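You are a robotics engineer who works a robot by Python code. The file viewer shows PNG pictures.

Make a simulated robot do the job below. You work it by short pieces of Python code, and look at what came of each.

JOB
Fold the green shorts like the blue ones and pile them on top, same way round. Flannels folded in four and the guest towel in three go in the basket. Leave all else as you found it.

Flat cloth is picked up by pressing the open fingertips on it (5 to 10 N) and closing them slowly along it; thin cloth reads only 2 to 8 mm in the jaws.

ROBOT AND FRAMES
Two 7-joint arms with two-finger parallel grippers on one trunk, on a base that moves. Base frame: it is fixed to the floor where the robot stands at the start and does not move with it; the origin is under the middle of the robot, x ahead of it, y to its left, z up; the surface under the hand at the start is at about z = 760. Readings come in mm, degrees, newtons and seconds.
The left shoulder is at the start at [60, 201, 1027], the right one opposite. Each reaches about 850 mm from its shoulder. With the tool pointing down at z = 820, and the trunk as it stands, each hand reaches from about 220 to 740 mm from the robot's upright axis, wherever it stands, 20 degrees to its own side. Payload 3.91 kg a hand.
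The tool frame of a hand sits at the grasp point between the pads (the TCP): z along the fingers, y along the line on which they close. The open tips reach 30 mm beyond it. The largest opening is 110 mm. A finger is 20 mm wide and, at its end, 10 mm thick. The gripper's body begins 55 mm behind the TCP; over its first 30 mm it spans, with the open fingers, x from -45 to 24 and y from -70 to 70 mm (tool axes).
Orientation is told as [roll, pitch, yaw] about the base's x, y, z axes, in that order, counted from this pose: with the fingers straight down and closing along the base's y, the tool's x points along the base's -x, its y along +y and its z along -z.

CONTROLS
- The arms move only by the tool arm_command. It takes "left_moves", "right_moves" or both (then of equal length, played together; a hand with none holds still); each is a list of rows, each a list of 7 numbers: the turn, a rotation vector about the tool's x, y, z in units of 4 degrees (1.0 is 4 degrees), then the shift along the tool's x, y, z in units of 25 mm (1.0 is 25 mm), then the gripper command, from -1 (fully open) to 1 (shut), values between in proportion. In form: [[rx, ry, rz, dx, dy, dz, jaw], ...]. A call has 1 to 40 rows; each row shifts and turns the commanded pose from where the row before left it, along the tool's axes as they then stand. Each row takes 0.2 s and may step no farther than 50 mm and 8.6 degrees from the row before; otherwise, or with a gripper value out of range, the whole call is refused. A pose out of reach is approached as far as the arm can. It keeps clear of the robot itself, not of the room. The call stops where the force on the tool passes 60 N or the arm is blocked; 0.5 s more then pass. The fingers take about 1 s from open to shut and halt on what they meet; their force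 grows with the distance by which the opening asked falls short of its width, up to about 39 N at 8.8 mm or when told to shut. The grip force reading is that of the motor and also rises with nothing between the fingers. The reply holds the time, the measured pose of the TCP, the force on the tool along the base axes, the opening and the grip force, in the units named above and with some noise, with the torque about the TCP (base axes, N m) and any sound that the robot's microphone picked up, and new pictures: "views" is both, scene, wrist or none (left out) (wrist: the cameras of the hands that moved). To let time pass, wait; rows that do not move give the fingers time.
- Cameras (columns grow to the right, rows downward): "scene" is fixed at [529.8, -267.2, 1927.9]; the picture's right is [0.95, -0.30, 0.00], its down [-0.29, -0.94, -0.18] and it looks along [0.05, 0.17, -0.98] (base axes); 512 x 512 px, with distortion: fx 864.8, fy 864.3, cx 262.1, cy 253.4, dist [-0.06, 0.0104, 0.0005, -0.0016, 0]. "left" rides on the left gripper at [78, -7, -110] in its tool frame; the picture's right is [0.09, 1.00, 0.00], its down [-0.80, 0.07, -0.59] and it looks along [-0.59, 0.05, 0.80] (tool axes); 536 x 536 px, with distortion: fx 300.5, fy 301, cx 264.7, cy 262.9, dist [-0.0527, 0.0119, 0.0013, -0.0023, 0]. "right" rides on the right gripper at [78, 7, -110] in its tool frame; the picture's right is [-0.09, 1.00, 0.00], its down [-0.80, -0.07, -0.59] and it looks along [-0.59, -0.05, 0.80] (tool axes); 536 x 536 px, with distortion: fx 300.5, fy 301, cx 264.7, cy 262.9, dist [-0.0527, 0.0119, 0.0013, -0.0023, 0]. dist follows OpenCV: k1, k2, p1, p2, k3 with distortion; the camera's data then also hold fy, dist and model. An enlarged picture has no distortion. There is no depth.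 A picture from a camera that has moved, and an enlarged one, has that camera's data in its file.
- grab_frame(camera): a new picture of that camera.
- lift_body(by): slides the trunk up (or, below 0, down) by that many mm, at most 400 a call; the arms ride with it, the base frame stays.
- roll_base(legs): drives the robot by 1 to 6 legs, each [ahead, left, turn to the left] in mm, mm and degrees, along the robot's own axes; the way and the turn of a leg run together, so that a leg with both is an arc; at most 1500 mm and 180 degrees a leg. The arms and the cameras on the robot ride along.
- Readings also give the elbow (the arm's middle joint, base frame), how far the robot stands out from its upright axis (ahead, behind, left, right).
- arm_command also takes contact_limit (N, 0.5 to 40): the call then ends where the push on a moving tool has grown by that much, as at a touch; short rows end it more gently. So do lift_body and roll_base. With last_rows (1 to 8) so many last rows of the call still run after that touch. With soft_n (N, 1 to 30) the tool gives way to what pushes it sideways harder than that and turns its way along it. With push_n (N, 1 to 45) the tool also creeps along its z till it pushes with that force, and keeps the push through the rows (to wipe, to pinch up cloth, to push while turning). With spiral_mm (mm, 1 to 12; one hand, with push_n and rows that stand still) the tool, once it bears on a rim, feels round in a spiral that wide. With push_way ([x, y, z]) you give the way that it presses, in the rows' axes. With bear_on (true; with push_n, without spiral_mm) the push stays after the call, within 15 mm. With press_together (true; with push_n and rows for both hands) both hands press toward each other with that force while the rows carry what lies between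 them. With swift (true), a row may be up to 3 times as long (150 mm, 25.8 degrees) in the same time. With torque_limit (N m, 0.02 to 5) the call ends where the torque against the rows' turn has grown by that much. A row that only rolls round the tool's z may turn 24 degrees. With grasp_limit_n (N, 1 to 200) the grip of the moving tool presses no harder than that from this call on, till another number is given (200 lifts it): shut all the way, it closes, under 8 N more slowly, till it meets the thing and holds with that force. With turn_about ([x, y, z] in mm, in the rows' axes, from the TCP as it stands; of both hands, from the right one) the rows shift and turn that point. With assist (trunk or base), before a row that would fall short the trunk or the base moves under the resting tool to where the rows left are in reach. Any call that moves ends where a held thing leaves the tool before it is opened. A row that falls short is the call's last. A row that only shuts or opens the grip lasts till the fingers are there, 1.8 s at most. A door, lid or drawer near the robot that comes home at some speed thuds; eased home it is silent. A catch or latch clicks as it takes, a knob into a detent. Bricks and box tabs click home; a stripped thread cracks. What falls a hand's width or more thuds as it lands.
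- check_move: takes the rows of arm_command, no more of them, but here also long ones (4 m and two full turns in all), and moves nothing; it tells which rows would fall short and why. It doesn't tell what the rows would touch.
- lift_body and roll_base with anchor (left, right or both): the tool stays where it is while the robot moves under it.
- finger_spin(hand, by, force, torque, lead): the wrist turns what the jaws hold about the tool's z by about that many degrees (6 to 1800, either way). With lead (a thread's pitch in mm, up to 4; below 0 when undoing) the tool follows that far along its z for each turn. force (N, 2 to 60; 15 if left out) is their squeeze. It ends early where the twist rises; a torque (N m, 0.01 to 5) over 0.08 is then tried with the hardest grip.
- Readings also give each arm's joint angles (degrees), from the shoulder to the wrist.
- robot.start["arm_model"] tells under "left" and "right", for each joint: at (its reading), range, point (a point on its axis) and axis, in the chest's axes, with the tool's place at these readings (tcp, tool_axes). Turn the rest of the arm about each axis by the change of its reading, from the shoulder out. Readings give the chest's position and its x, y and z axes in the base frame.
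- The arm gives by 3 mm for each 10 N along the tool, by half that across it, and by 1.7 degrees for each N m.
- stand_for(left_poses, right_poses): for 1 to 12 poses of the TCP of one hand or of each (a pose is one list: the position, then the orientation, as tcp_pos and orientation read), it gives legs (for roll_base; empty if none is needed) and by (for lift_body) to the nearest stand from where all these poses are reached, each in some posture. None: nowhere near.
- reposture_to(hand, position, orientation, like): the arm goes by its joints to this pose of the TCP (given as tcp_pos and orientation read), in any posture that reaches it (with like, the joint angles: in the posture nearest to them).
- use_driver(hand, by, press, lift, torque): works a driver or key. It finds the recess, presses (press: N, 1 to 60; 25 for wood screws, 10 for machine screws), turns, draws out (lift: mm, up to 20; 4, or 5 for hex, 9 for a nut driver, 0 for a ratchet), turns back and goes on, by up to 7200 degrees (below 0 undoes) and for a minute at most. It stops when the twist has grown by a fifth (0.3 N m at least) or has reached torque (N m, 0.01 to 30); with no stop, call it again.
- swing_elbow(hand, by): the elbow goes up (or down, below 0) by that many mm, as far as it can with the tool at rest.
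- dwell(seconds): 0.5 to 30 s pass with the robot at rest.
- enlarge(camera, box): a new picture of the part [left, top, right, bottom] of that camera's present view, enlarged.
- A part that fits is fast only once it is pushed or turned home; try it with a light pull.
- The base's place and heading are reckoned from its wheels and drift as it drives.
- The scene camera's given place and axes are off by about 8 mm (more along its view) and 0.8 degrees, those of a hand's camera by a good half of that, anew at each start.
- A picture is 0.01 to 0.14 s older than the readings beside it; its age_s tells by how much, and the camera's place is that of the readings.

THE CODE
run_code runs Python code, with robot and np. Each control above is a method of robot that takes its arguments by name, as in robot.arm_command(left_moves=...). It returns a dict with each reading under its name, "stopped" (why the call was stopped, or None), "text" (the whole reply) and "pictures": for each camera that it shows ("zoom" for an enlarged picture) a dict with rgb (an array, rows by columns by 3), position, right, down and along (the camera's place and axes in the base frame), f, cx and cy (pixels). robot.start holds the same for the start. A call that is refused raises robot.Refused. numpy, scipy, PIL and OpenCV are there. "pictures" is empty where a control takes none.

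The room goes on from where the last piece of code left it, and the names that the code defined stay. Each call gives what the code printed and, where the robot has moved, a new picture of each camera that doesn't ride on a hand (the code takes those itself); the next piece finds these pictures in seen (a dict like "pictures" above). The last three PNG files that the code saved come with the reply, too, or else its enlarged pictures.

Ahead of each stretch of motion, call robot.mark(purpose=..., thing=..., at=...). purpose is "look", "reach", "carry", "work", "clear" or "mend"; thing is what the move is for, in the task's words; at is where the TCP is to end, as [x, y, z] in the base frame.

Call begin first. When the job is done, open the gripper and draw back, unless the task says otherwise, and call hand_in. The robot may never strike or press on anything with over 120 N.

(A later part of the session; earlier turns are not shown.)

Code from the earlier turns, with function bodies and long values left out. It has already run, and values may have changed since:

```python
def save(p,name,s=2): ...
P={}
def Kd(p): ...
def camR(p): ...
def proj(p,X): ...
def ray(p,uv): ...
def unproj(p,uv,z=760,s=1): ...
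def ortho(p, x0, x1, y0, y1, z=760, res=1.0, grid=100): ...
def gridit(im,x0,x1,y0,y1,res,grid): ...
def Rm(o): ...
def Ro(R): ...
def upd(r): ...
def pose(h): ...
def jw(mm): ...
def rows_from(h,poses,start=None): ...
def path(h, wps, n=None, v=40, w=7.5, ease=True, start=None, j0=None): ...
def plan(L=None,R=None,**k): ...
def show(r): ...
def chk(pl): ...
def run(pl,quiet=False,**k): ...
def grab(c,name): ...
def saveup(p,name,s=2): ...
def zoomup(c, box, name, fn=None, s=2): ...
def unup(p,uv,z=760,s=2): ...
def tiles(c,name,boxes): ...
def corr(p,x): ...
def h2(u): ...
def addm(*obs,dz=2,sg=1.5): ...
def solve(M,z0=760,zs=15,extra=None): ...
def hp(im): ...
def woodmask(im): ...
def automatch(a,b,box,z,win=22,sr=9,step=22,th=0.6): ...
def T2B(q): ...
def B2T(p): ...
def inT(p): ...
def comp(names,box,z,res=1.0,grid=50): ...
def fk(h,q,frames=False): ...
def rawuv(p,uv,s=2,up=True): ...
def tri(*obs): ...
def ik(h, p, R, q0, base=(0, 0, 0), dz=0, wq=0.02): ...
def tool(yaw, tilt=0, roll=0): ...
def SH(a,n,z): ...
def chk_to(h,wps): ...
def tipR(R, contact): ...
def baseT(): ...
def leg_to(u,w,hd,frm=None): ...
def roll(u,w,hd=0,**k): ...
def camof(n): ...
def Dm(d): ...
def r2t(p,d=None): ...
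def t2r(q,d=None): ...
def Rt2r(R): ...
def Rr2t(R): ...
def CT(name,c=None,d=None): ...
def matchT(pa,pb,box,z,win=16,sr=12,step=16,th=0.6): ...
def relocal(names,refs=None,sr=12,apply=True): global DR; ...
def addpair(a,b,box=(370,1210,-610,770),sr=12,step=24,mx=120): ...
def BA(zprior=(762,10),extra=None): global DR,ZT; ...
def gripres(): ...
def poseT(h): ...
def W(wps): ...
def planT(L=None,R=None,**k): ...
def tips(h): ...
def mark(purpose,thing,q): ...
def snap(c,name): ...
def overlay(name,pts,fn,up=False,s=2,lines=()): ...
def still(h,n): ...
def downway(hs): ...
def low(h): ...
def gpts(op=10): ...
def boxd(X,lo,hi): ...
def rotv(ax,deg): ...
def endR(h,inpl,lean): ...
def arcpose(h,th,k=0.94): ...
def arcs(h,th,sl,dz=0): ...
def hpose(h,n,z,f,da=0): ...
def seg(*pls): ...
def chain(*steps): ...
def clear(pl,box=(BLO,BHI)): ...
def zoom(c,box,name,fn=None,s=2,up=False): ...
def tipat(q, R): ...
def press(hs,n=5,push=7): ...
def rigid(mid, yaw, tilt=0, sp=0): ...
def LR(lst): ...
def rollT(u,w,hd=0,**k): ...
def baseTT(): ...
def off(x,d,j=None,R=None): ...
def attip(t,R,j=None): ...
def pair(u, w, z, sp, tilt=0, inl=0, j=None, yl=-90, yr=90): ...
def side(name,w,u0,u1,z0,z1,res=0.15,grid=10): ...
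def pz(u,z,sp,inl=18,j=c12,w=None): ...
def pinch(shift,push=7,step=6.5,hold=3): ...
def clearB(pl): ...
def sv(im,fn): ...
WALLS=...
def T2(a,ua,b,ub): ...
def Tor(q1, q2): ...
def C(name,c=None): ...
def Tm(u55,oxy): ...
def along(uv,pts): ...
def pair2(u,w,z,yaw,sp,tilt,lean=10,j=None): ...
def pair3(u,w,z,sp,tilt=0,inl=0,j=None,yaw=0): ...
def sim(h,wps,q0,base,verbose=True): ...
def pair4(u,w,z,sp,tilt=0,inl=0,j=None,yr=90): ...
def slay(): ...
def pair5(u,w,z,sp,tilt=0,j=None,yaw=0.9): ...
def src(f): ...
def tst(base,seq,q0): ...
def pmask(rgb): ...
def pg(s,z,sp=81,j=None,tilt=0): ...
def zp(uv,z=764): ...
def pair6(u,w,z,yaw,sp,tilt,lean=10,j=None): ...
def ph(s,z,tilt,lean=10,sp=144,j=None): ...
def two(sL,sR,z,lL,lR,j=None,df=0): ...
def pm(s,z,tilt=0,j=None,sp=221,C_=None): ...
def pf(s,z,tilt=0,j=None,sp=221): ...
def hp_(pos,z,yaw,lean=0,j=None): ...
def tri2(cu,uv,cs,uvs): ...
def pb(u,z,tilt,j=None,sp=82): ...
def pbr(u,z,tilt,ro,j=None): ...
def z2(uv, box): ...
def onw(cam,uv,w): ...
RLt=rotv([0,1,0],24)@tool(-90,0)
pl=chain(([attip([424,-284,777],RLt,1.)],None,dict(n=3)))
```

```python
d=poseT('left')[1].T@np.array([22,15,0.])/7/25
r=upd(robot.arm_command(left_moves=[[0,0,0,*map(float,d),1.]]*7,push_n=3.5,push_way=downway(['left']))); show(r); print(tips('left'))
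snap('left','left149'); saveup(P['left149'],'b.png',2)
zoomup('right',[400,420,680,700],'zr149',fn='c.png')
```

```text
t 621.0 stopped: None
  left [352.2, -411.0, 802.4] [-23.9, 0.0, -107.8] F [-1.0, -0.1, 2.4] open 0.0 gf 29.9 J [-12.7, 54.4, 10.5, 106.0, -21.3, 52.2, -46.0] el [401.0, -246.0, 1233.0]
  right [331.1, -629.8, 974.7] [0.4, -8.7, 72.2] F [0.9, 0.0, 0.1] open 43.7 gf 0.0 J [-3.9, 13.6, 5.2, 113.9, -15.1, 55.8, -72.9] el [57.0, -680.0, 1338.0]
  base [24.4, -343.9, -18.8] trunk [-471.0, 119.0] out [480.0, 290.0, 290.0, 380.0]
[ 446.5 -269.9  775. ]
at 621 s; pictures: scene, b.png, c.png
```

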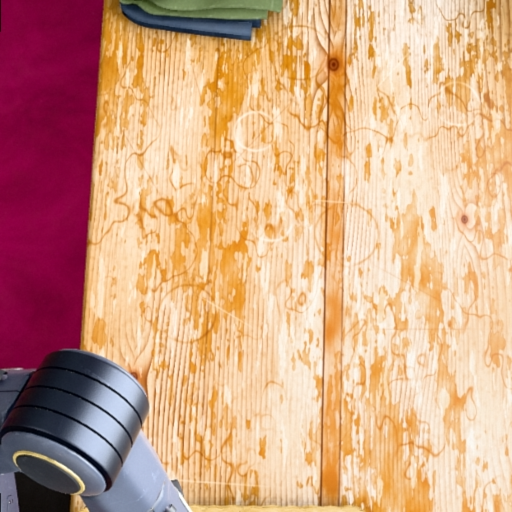

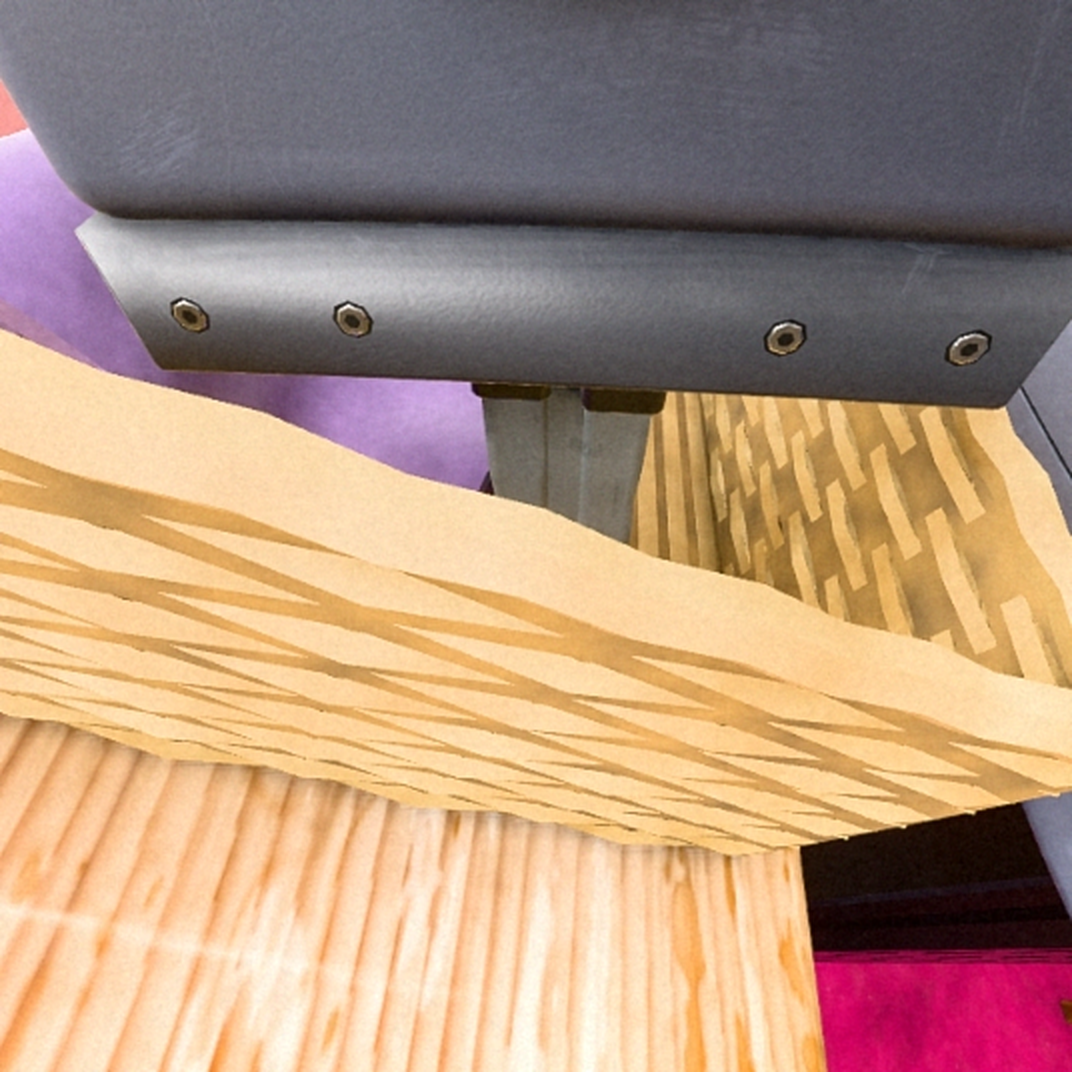

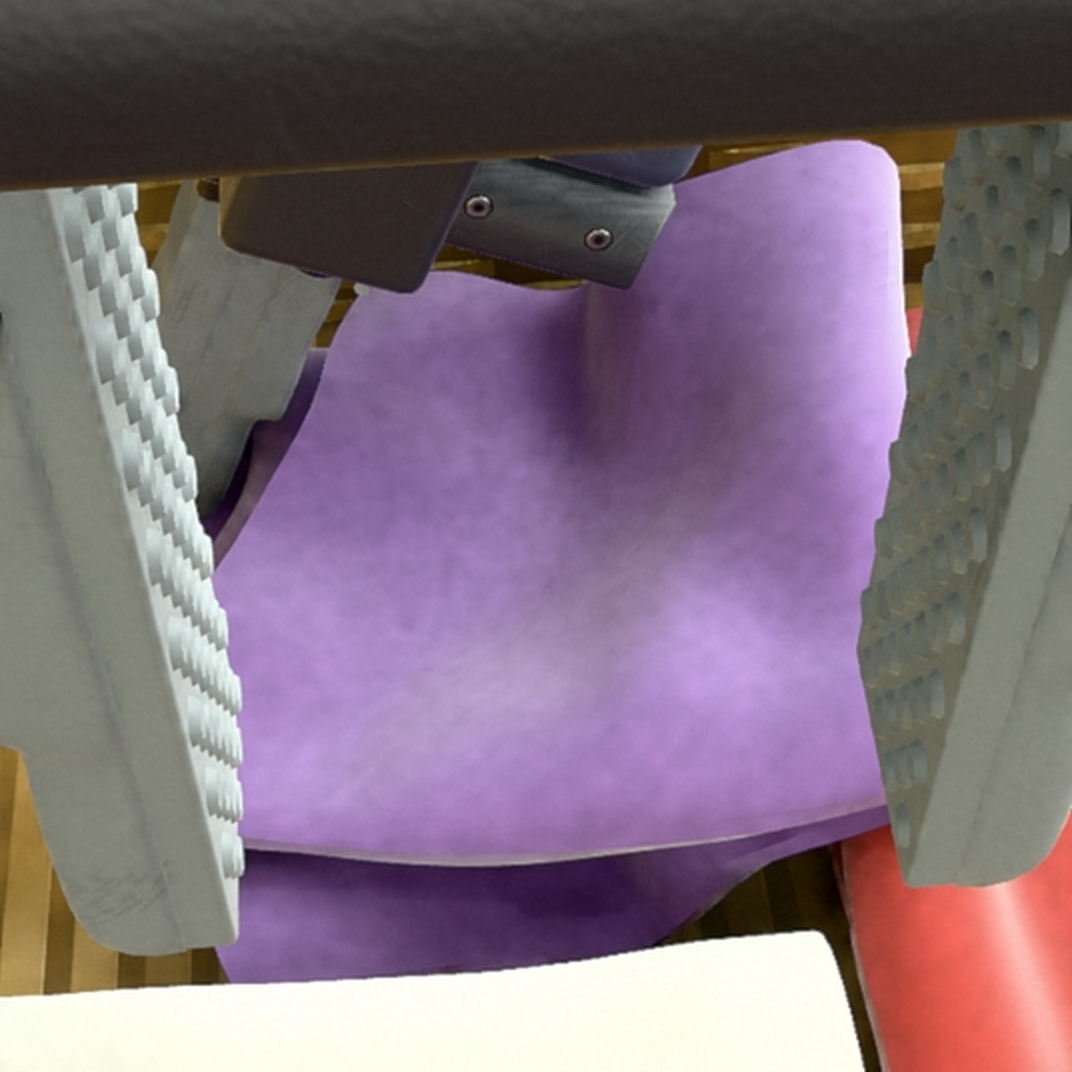

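```python
pl=chain(([attip([445,-270,800],RLt,1.)],None,dict(n=2)),([attip([462,-275,850],rotv([0,1,0],14)@tool(-90,2),jw(15)),attip([525,-283,905],tool(-90,2),jw(44))],None,dict(v=32)))
clearB(pl); t=chk(pl)['text']; print(t[:100])
mark('mend','purple flannel',[525,-283,905])
run(pl)
snap('left','left150');snap('right','right150')
saveup(P['left150'],'b.png',2)
zoomup('right',[400,420,680,700],'zr150',fn='c.png')
```

```text
left 7 rows {'near': 38, 'far': 177, 'left': 17, 'right': 273} min z 785.3
every row is in reach
every row is in reach
t 623.5 stopped: None
  left [411.6, -442.6, 933.8] [-0.2, -1.9, -108.1] F [-0.1, 0.1, 0.0] open 44.0 gf 0.0 J [-20.8, 34.0, 11.2, 105.9, -27.3, 53.6, -39.9] el [321.0, -196.0, 1314.0]
  right [331.1, -629.7, 974.9] [0.4, -8.7, 72.2] F [0.9, -0.1, 0.1] open 43.7 gf 0.1 J [-3.9, 13.6, 5.2, 113.9, -15.1, 55.8, -72.9] el [57.0, -680.0, 1338.0]
  base [24.4, -343.9, -18.8] trunk [-471.0, 119.0] out [460.0, 290.0, 300.0, 380.0]
at 624 s; pictures: scene, b.png, c.png
```

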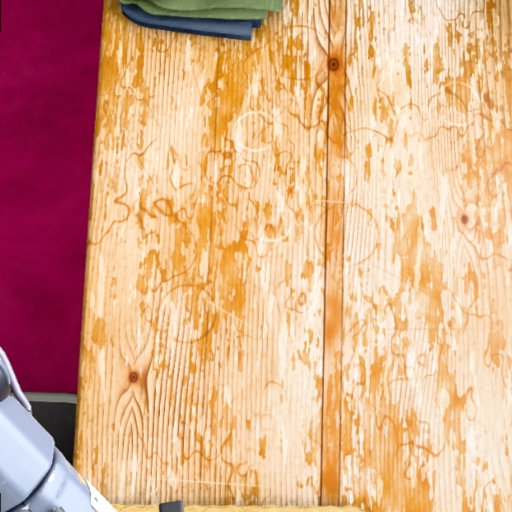

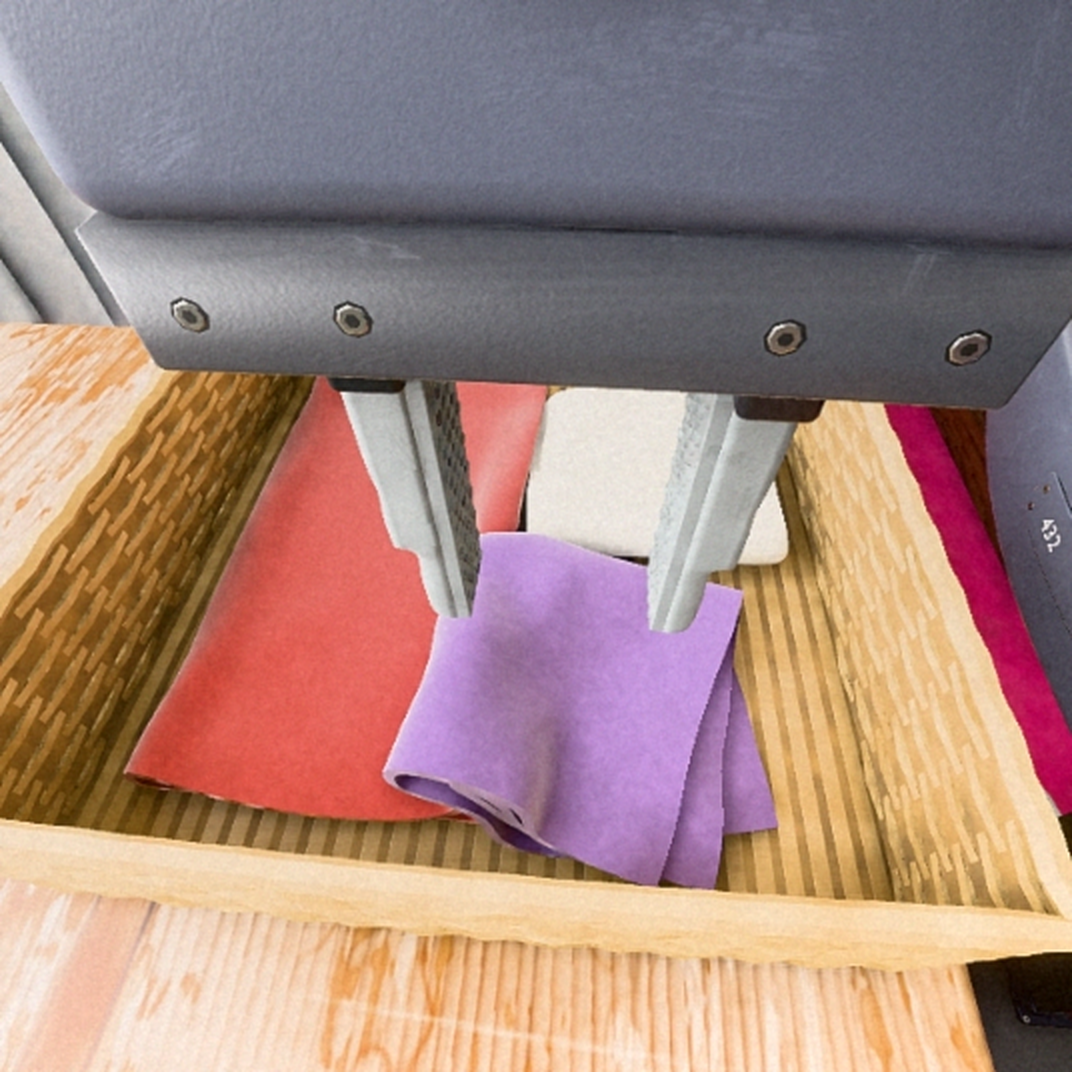

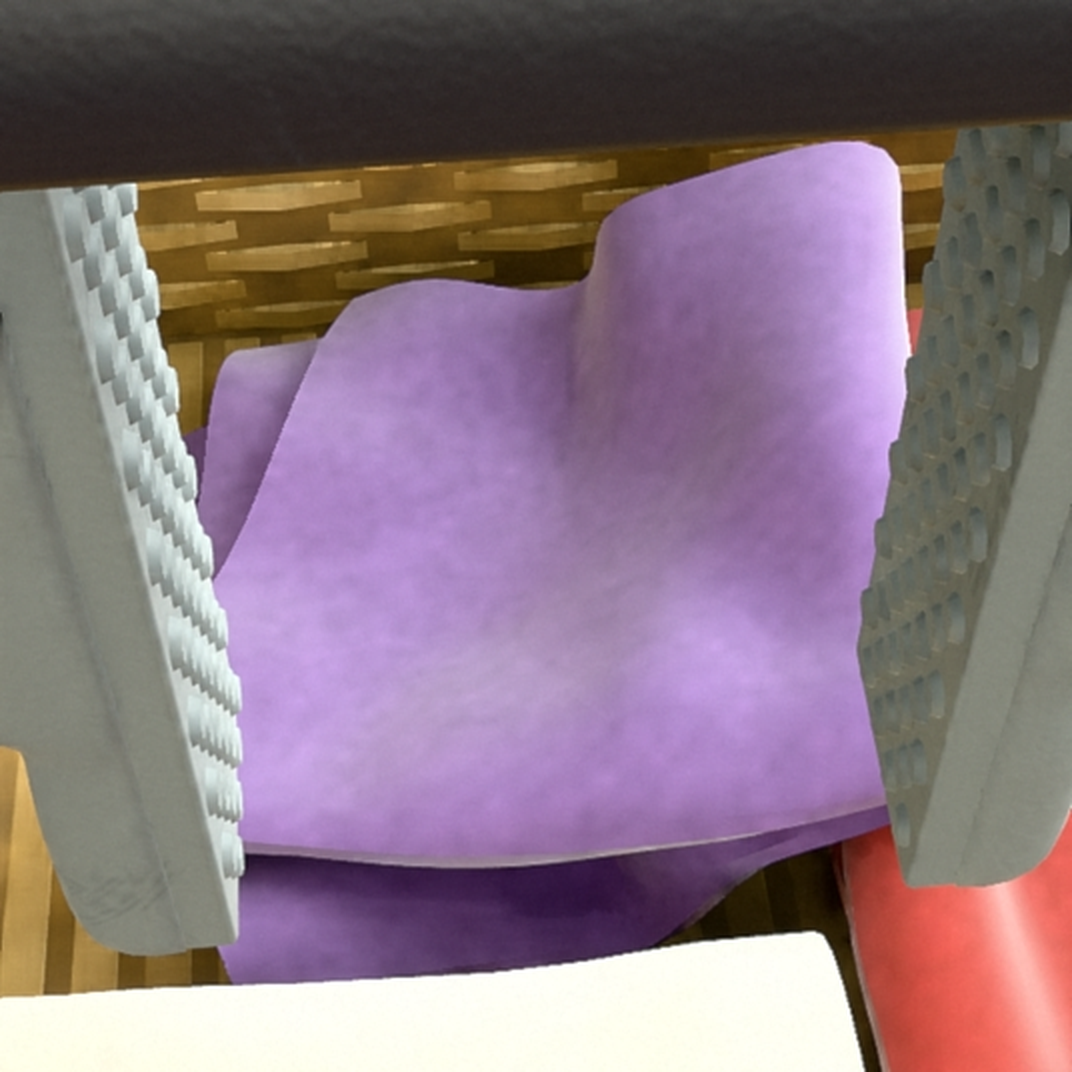

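```python
Lc=CT('left150')
for nm,uv,z in (('top',(657,886),778),('2nd',(713,890),775),('3rd',(777,827),772),('3rd edge',(722,835),772),('top-right',(742,590),800),('fold-left',(385,772),822)):
    print(nm,unup(Lc,uv,z)[0].round(0))
zoomup('left',[370,640,800,1000],'zl150',fn='a.png')
zoomup('right',[300,640,720,1060],'zr150b',fn='b.png')
```

```text
top [ 481. -235.  778.]
2nd [ 459. -236.  775.]
3rd [ 430. -262.  772.]
3rd edge [ 453. -257.  772.]
top-right [ 440. -360.  800.]
fold-left [ 581. -256.  822.]
at 624 s; pictures: a.png, b.png
```

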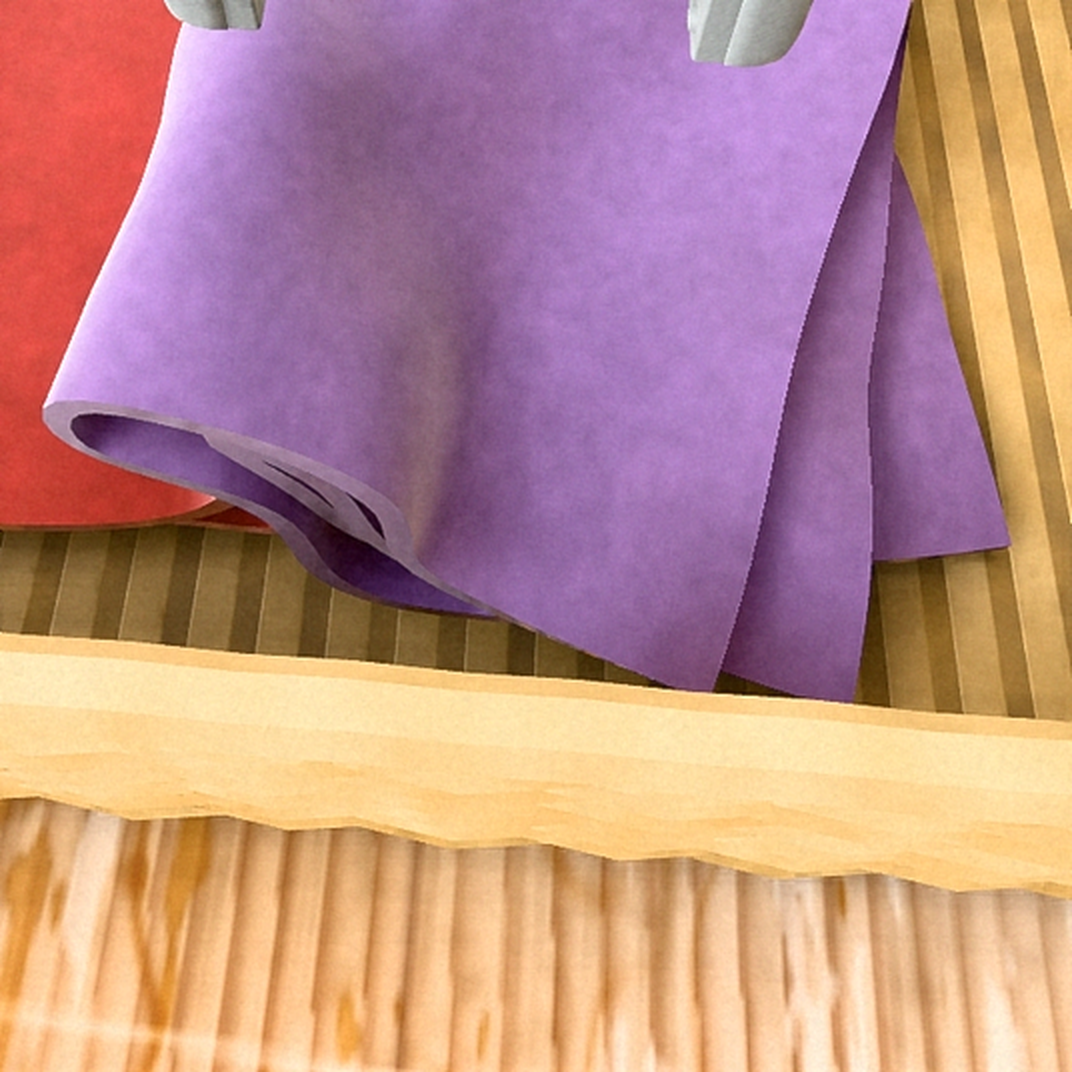

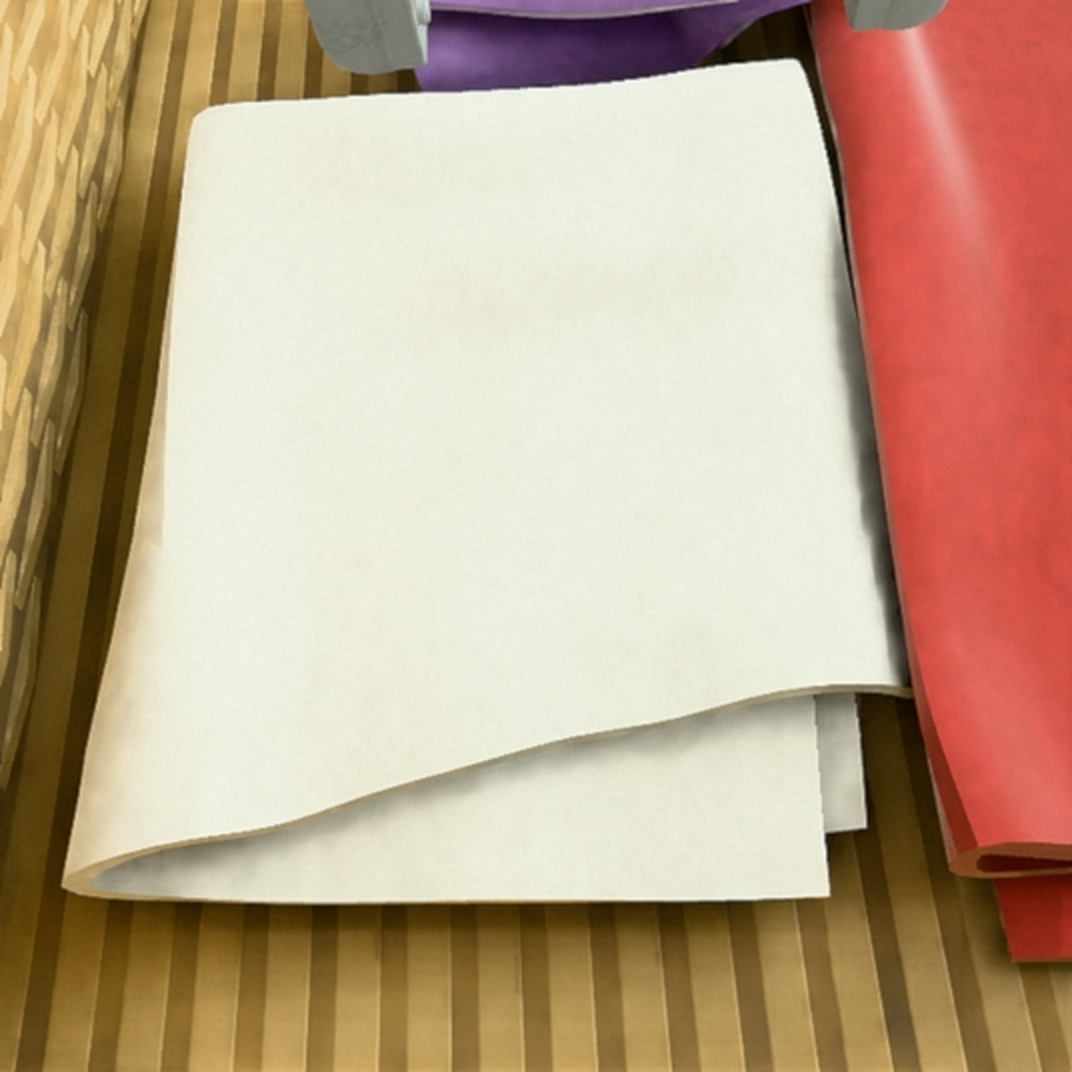

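```python
Rc=CT('right150'); bx=[400,420,680,700]
print('fold-left',T2(Lc,(386,773),Rc,z2((885,150),bx)))
print('step',T2(Lc,(526,803),Rc,z2((610,215),bx)))
print('2nd',T2(Lc,(713,890),Rc,z2((225,355),bx)))
Rp=rotv([0,1,0],-22)@tool(-90,0)
pl=chain(([attip([538,-275,845],Rp,jw(24)),attip([549,-275,812],Rp,jw(24))],None,dict(v=25)),([attip([552,-275,797],Rp,jw(24))],None,dict(n=3)))
clearB(pl); print(chk(pl)['text'][:100])
```

```text
fold-left (array([ 581.1, -255.2,  825.2]), [0.9, 0.9])
step (array([ 532.5, -252.7,  813.2]), [1.0, 1.0])
2nd (array([ 458.9, -236.3,  772.5]), [0.7, 0.7])
left 8 rows {'near': 63, 'far': 159, 'left': 22, 'right': 268} min z 790.6
every row is in reach
every row is in reach
at 624 s; pictures: scene
```

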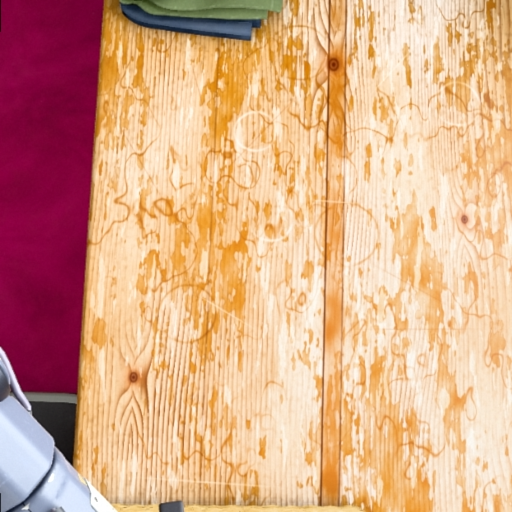

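```python
mark('work','purple flannel',[552,-275,797])
pl=chain(([attip([540,-275,850],Rp,jw(24)),attip([548,-275,826],Rp,jw(24))],None,dict(v=25)))
run(pl,quiet=True)
pl=chain(([attip([553,-275,793],Rp,jw(24))],None,dict(n=6)))
r=run(pl,contact_limit=4); print(tips('left'))
snap('left','left151'); saveup(P['left151'],'b.png',2)
zoomup('right',[400,420,680,700],'zr151',fn='c.png')
```

```text
t 626.9 stopped: None
  left [430.0, -441.4, 821.5] [22.1, -0.3, -107.8] F [0.2, 0.1, 3.3] open 24.0 gf 0.1 J [-46.3, 49.8, -21.7, 120.3, -75.7, 12.1, 14.5] el [281.0, -323.0, 1297.0]
  right [330.9, -629.8, 975.4] [0.4, -8.7, 72.3] F [0.9, 0.0, 0.0] open 43.7 gf 0.1 J [-3.9, 13.6, 5.3, 113.8, -15.1, 55.9, -72.9] el [56.0, -680.0, 1338.0]
  base [24.4, -343.9, -18.8] trunk [-471.0, 119.0] out [450.0, 290.0, 300.0, 380.0]
[ 553.3 -275.2  793.7]
at 627 s; pictures: scene, b.png, c.png
```

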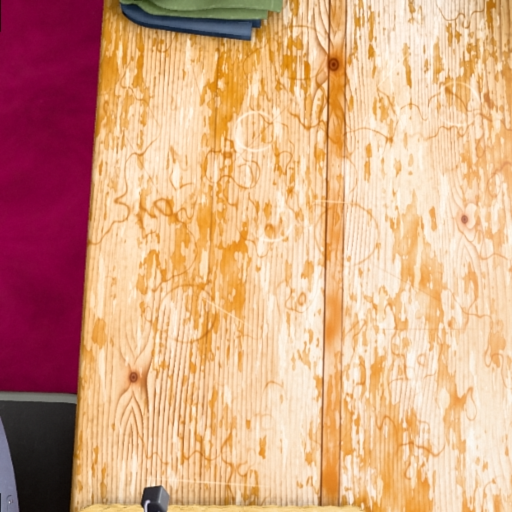

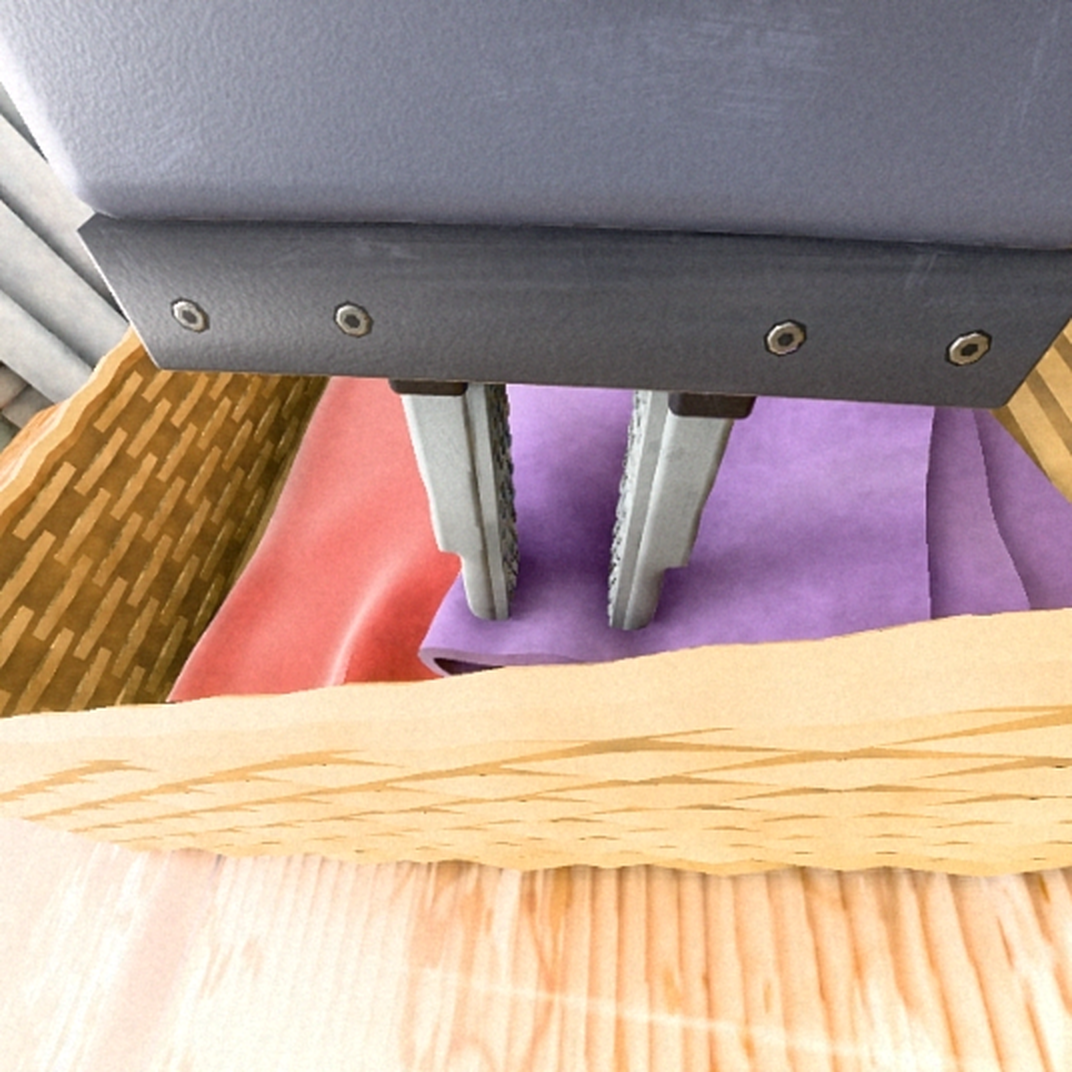

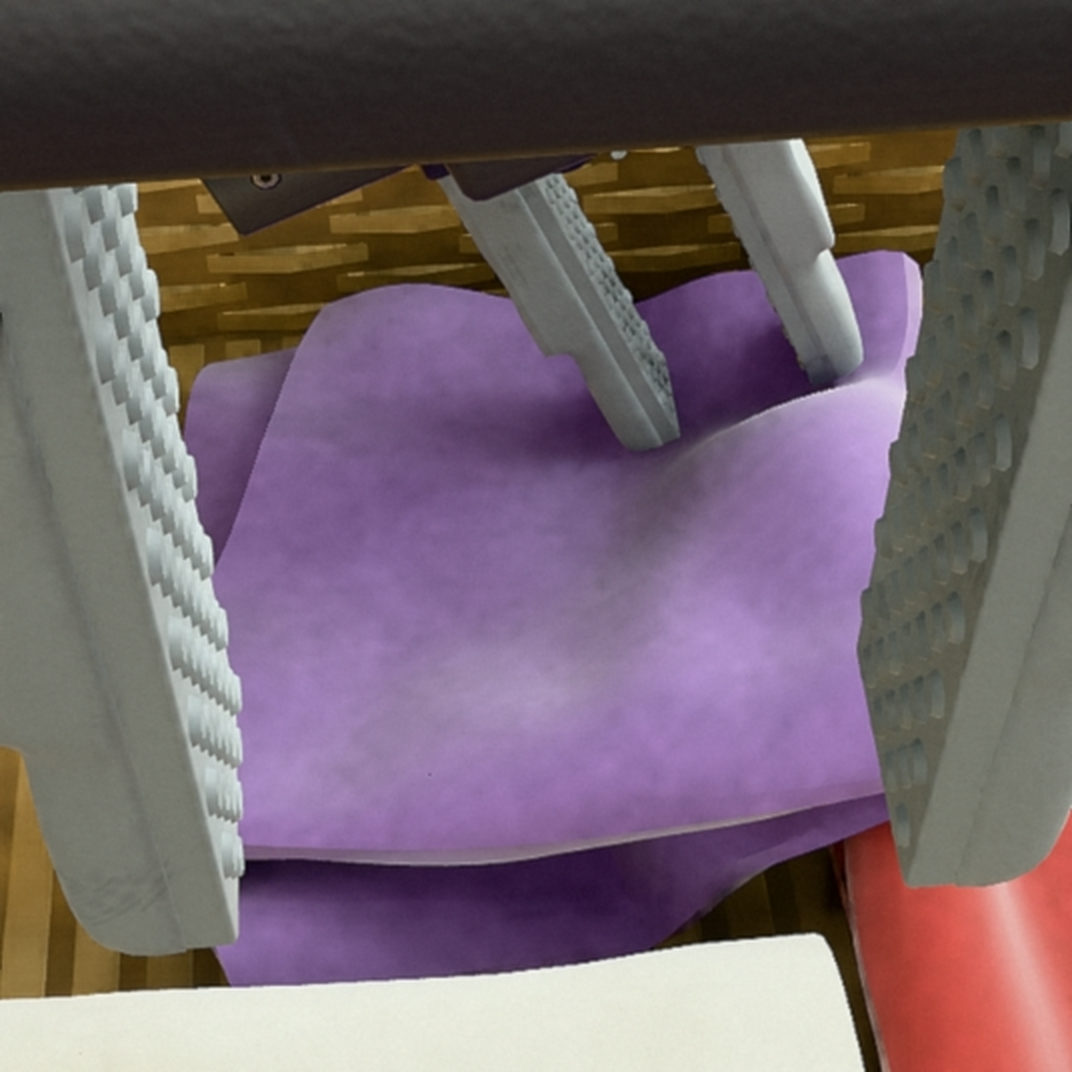

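```python
pl=chain(([attip([549,-275,826],Rp,jw(24))],None,dict(n=2)),([attip([545,-278,870],rotv([0,1,0],-10)@tool(-90,3),jw(45)),attip([530,-283,940],tool(-90,8),jw(70))],None,dict(v=28)))
clearB(pl); t=chk(pl)['text']; print(t[:100])
mark('clear','purple flannel',[530,-283,940])
run(pl)
snap('left','left152');snap('right','right152')
saveup(P['left152'],'b.png',2)
zoomup('right',[400,420,680,700],'zr152',fn='c.png')
zoomup('left',[380,580,820,1020],'zl152',fn='a.png')
```

```text
left 7 rows {'near': 67, 'far': 156, 'left': 24, 'right': 268} min z 803.4
every row is in reach
every row is in reach
t 628.8 stopped: None
  left [416.8, -441.4, 969.4] [0.2, -8.0, -107.6] F [-0.1, -0.1, -0.1] open 69.9 gf 0.1 J [-14.6, 29.0, 17.2, 105.1, -23.2, 55.2, -44.4] el [314.0, -162.0, 1319.0]
  right [331.1, -629.5, 975.5] [0.4, -8.7, 72.3] F [1.0, 0.1, 0.0] open 43.7 gf 0.1 J [-3.9, 13.6, 5.3, 113.8, -15.1, 55.9, -72.9] el [56.0, -680.0, 1338.0]
  base [24.4, -343.9, -18.8] trunk [-471.0, 119.0] out [460.0, 290.0, 330.0, 380.0]
at 629 s; pictures: scene, b.png, c.png, a.png
```

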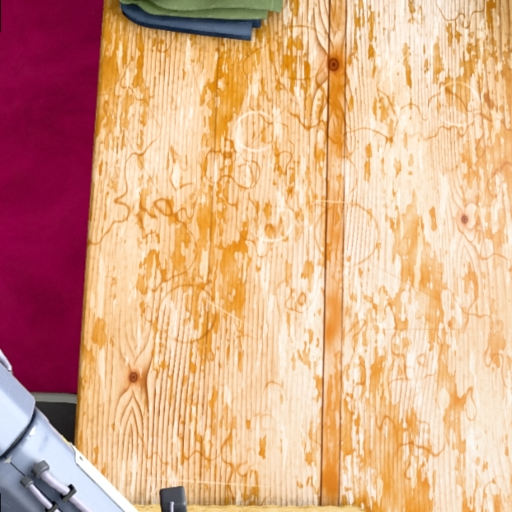

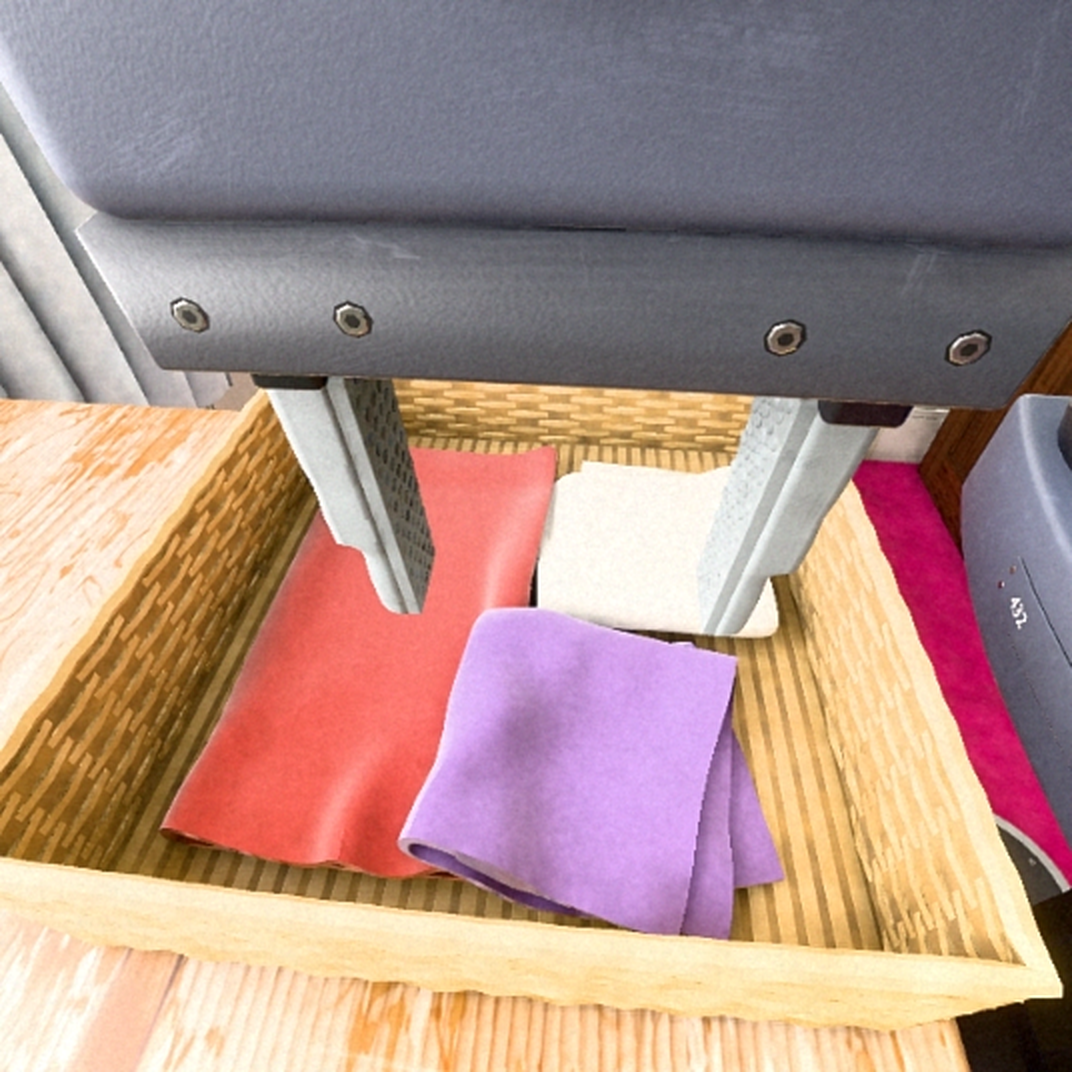

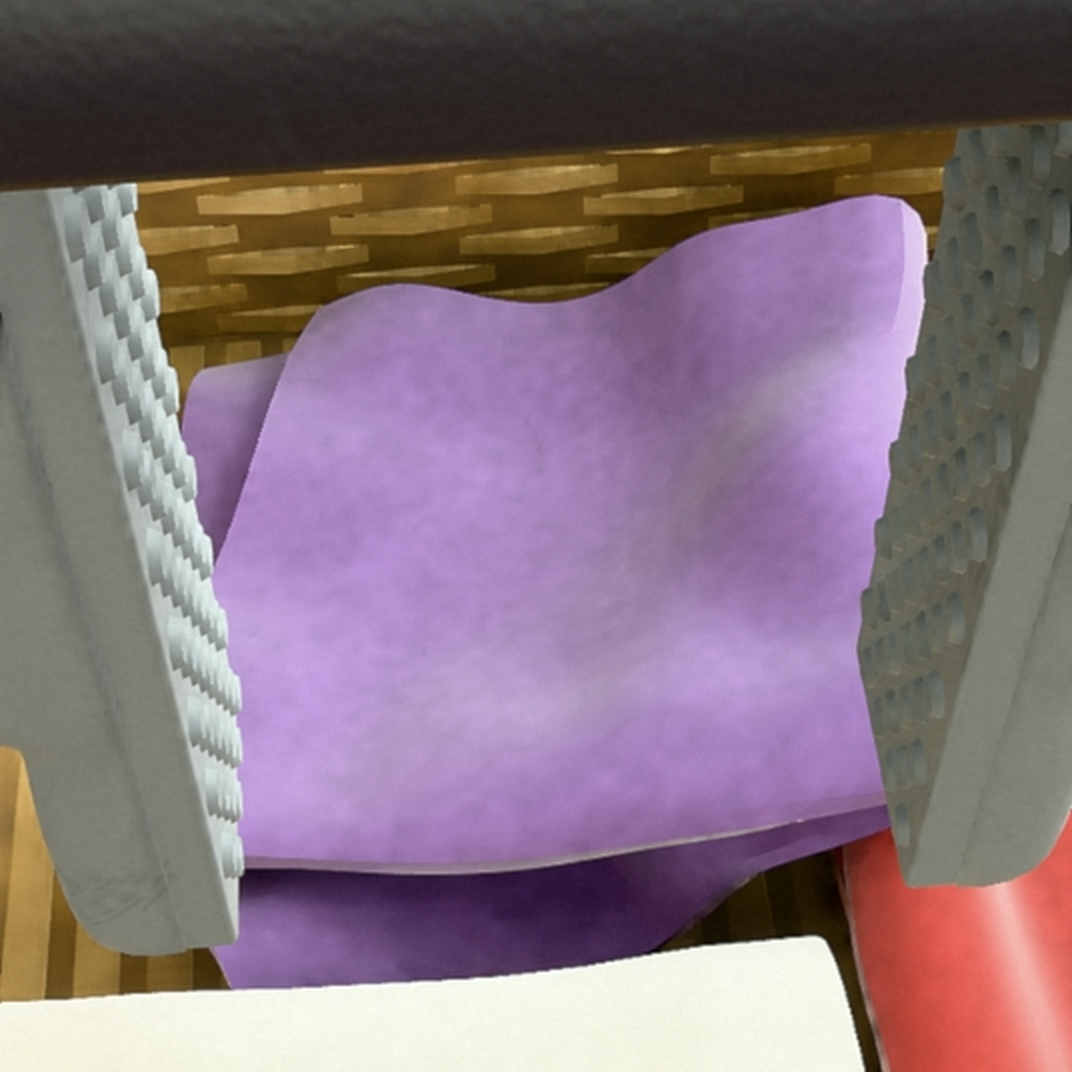

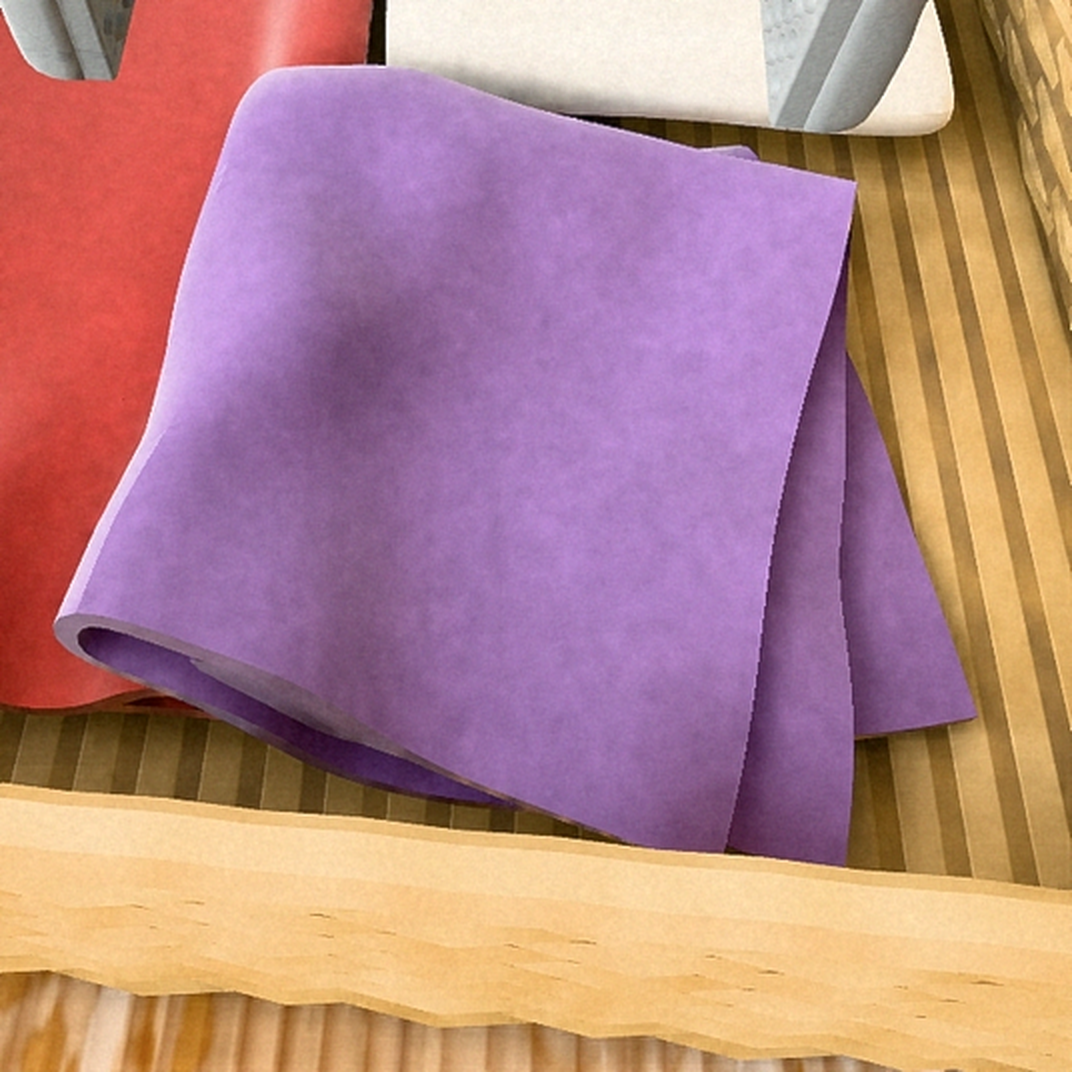

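```python
Lc,Rc=CT('left152'),CT('right152'); bl=[380,580,820,1020]
print('fold-left',T2(Lc,z2((55,630),bl),Rc,z2((905,200),bx)))
for nm,uv,z in (('top',(722,870),778),('2nd',(845,880),773),('3rd',(976,718),772),('top-right',(856,182),800),('bot-right',(750,147),778)):
    print(nm,unup(Lc,z2(uv,bl),z)[0].round(0))
zoomup('left',[130,640,530,1000],'zl152b',fn='a.png')
print('towel left end',[unup(Lc,uv,z)[0].round(0) for uv,z in (((163,830),790),((320,862),790),((420,875),780),((460,878),772))])
print('before',[unup(CT('left146'),uv,z)[0].round(0) for uv,z in (((172,835),790),((330,875),780),((440,882),780),((490,882),772))])
```

```text
fold-left (array([ 585.8, -255.9,  815.1]), [0.6, 0.6])
top [ 474. -239.  778.]
2nd [ 452. -240.  773.]
3rd [ 425. -269.  772.]
top-right [ 442. -365.  800.]
bot-right [ 459. -388.  778.]
towel left end [array([ 698., -255.,  790.]), array([ 624., -250.,  790.]), array([ 583., -252.,  780.]), array([ 567., -255.,  772.])]
before [array([ 698., -254.,  790.]), array([ 624., -249.,  780.]), array([ 575., -252.,  780.]), array([ 554., -257.,  772.])]
at 629 s; pictures: a.png
```

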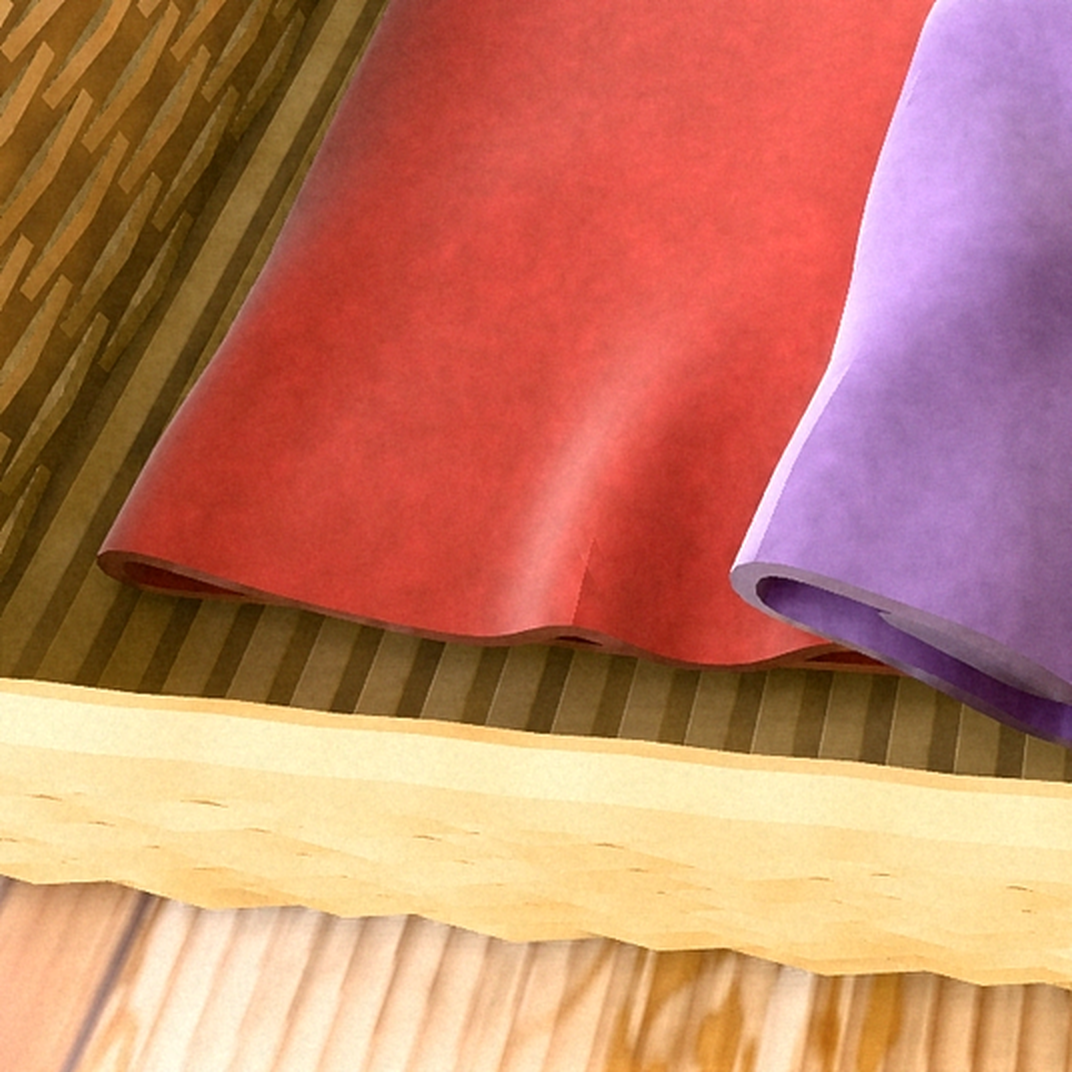

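```python
zoomup('left',[700,620,1060,1000],'zl152c',fn='a.png')
print('near foot',unup(Lc,[(885,948),(845,800),(805,650)],766).round(0))
print('right cam',unup(CT('right146'),[(305,645),(262,800),(225,950)],766).round(0))
print('left foot',unup(CT('right146'),[(330,642),(400,638),(700,612),(820,603)],766).round(0))
RL0=rotv([0,1,0],14)@tool(-90,0); RL1=rotv([0,0,1],4.4)@RL0
pl=chain(([attip([508,-296,860],rotv([0,1,0],10)@tool(-90,2),jw(20)),attip([497,-300,800],RL0,1.)],None,dict(v=32)),([attip([497,-300,780],RL0,1.)],None,dict(n=2)),([attip([451,-296,780],RL1,1.)],None,dict(n=8)))
clearB(pl); print(chk(pl)['text'][:100])
```

```text
near foot [[ 384. -244.  766.]
 [ 386. -307.  766.]
 [ 387. -396.  766.]]
right cam [[ 387. -222.  766.]
 [ 383. -322.  766.]
 [ 381. -390.  766.]]
left foot [[ 403. -221.  766.]
 [ 448. -222.  766.]
 [ 644. -219.  766.]
 [ 727. -220.  766.]]
left 15 rows {'near': 25, 'far': 153, 'left': 37, 'right': 243} min z 779.5
every row is in reach
every row is in reach
at 629 s; pictures: scene, a.png
```

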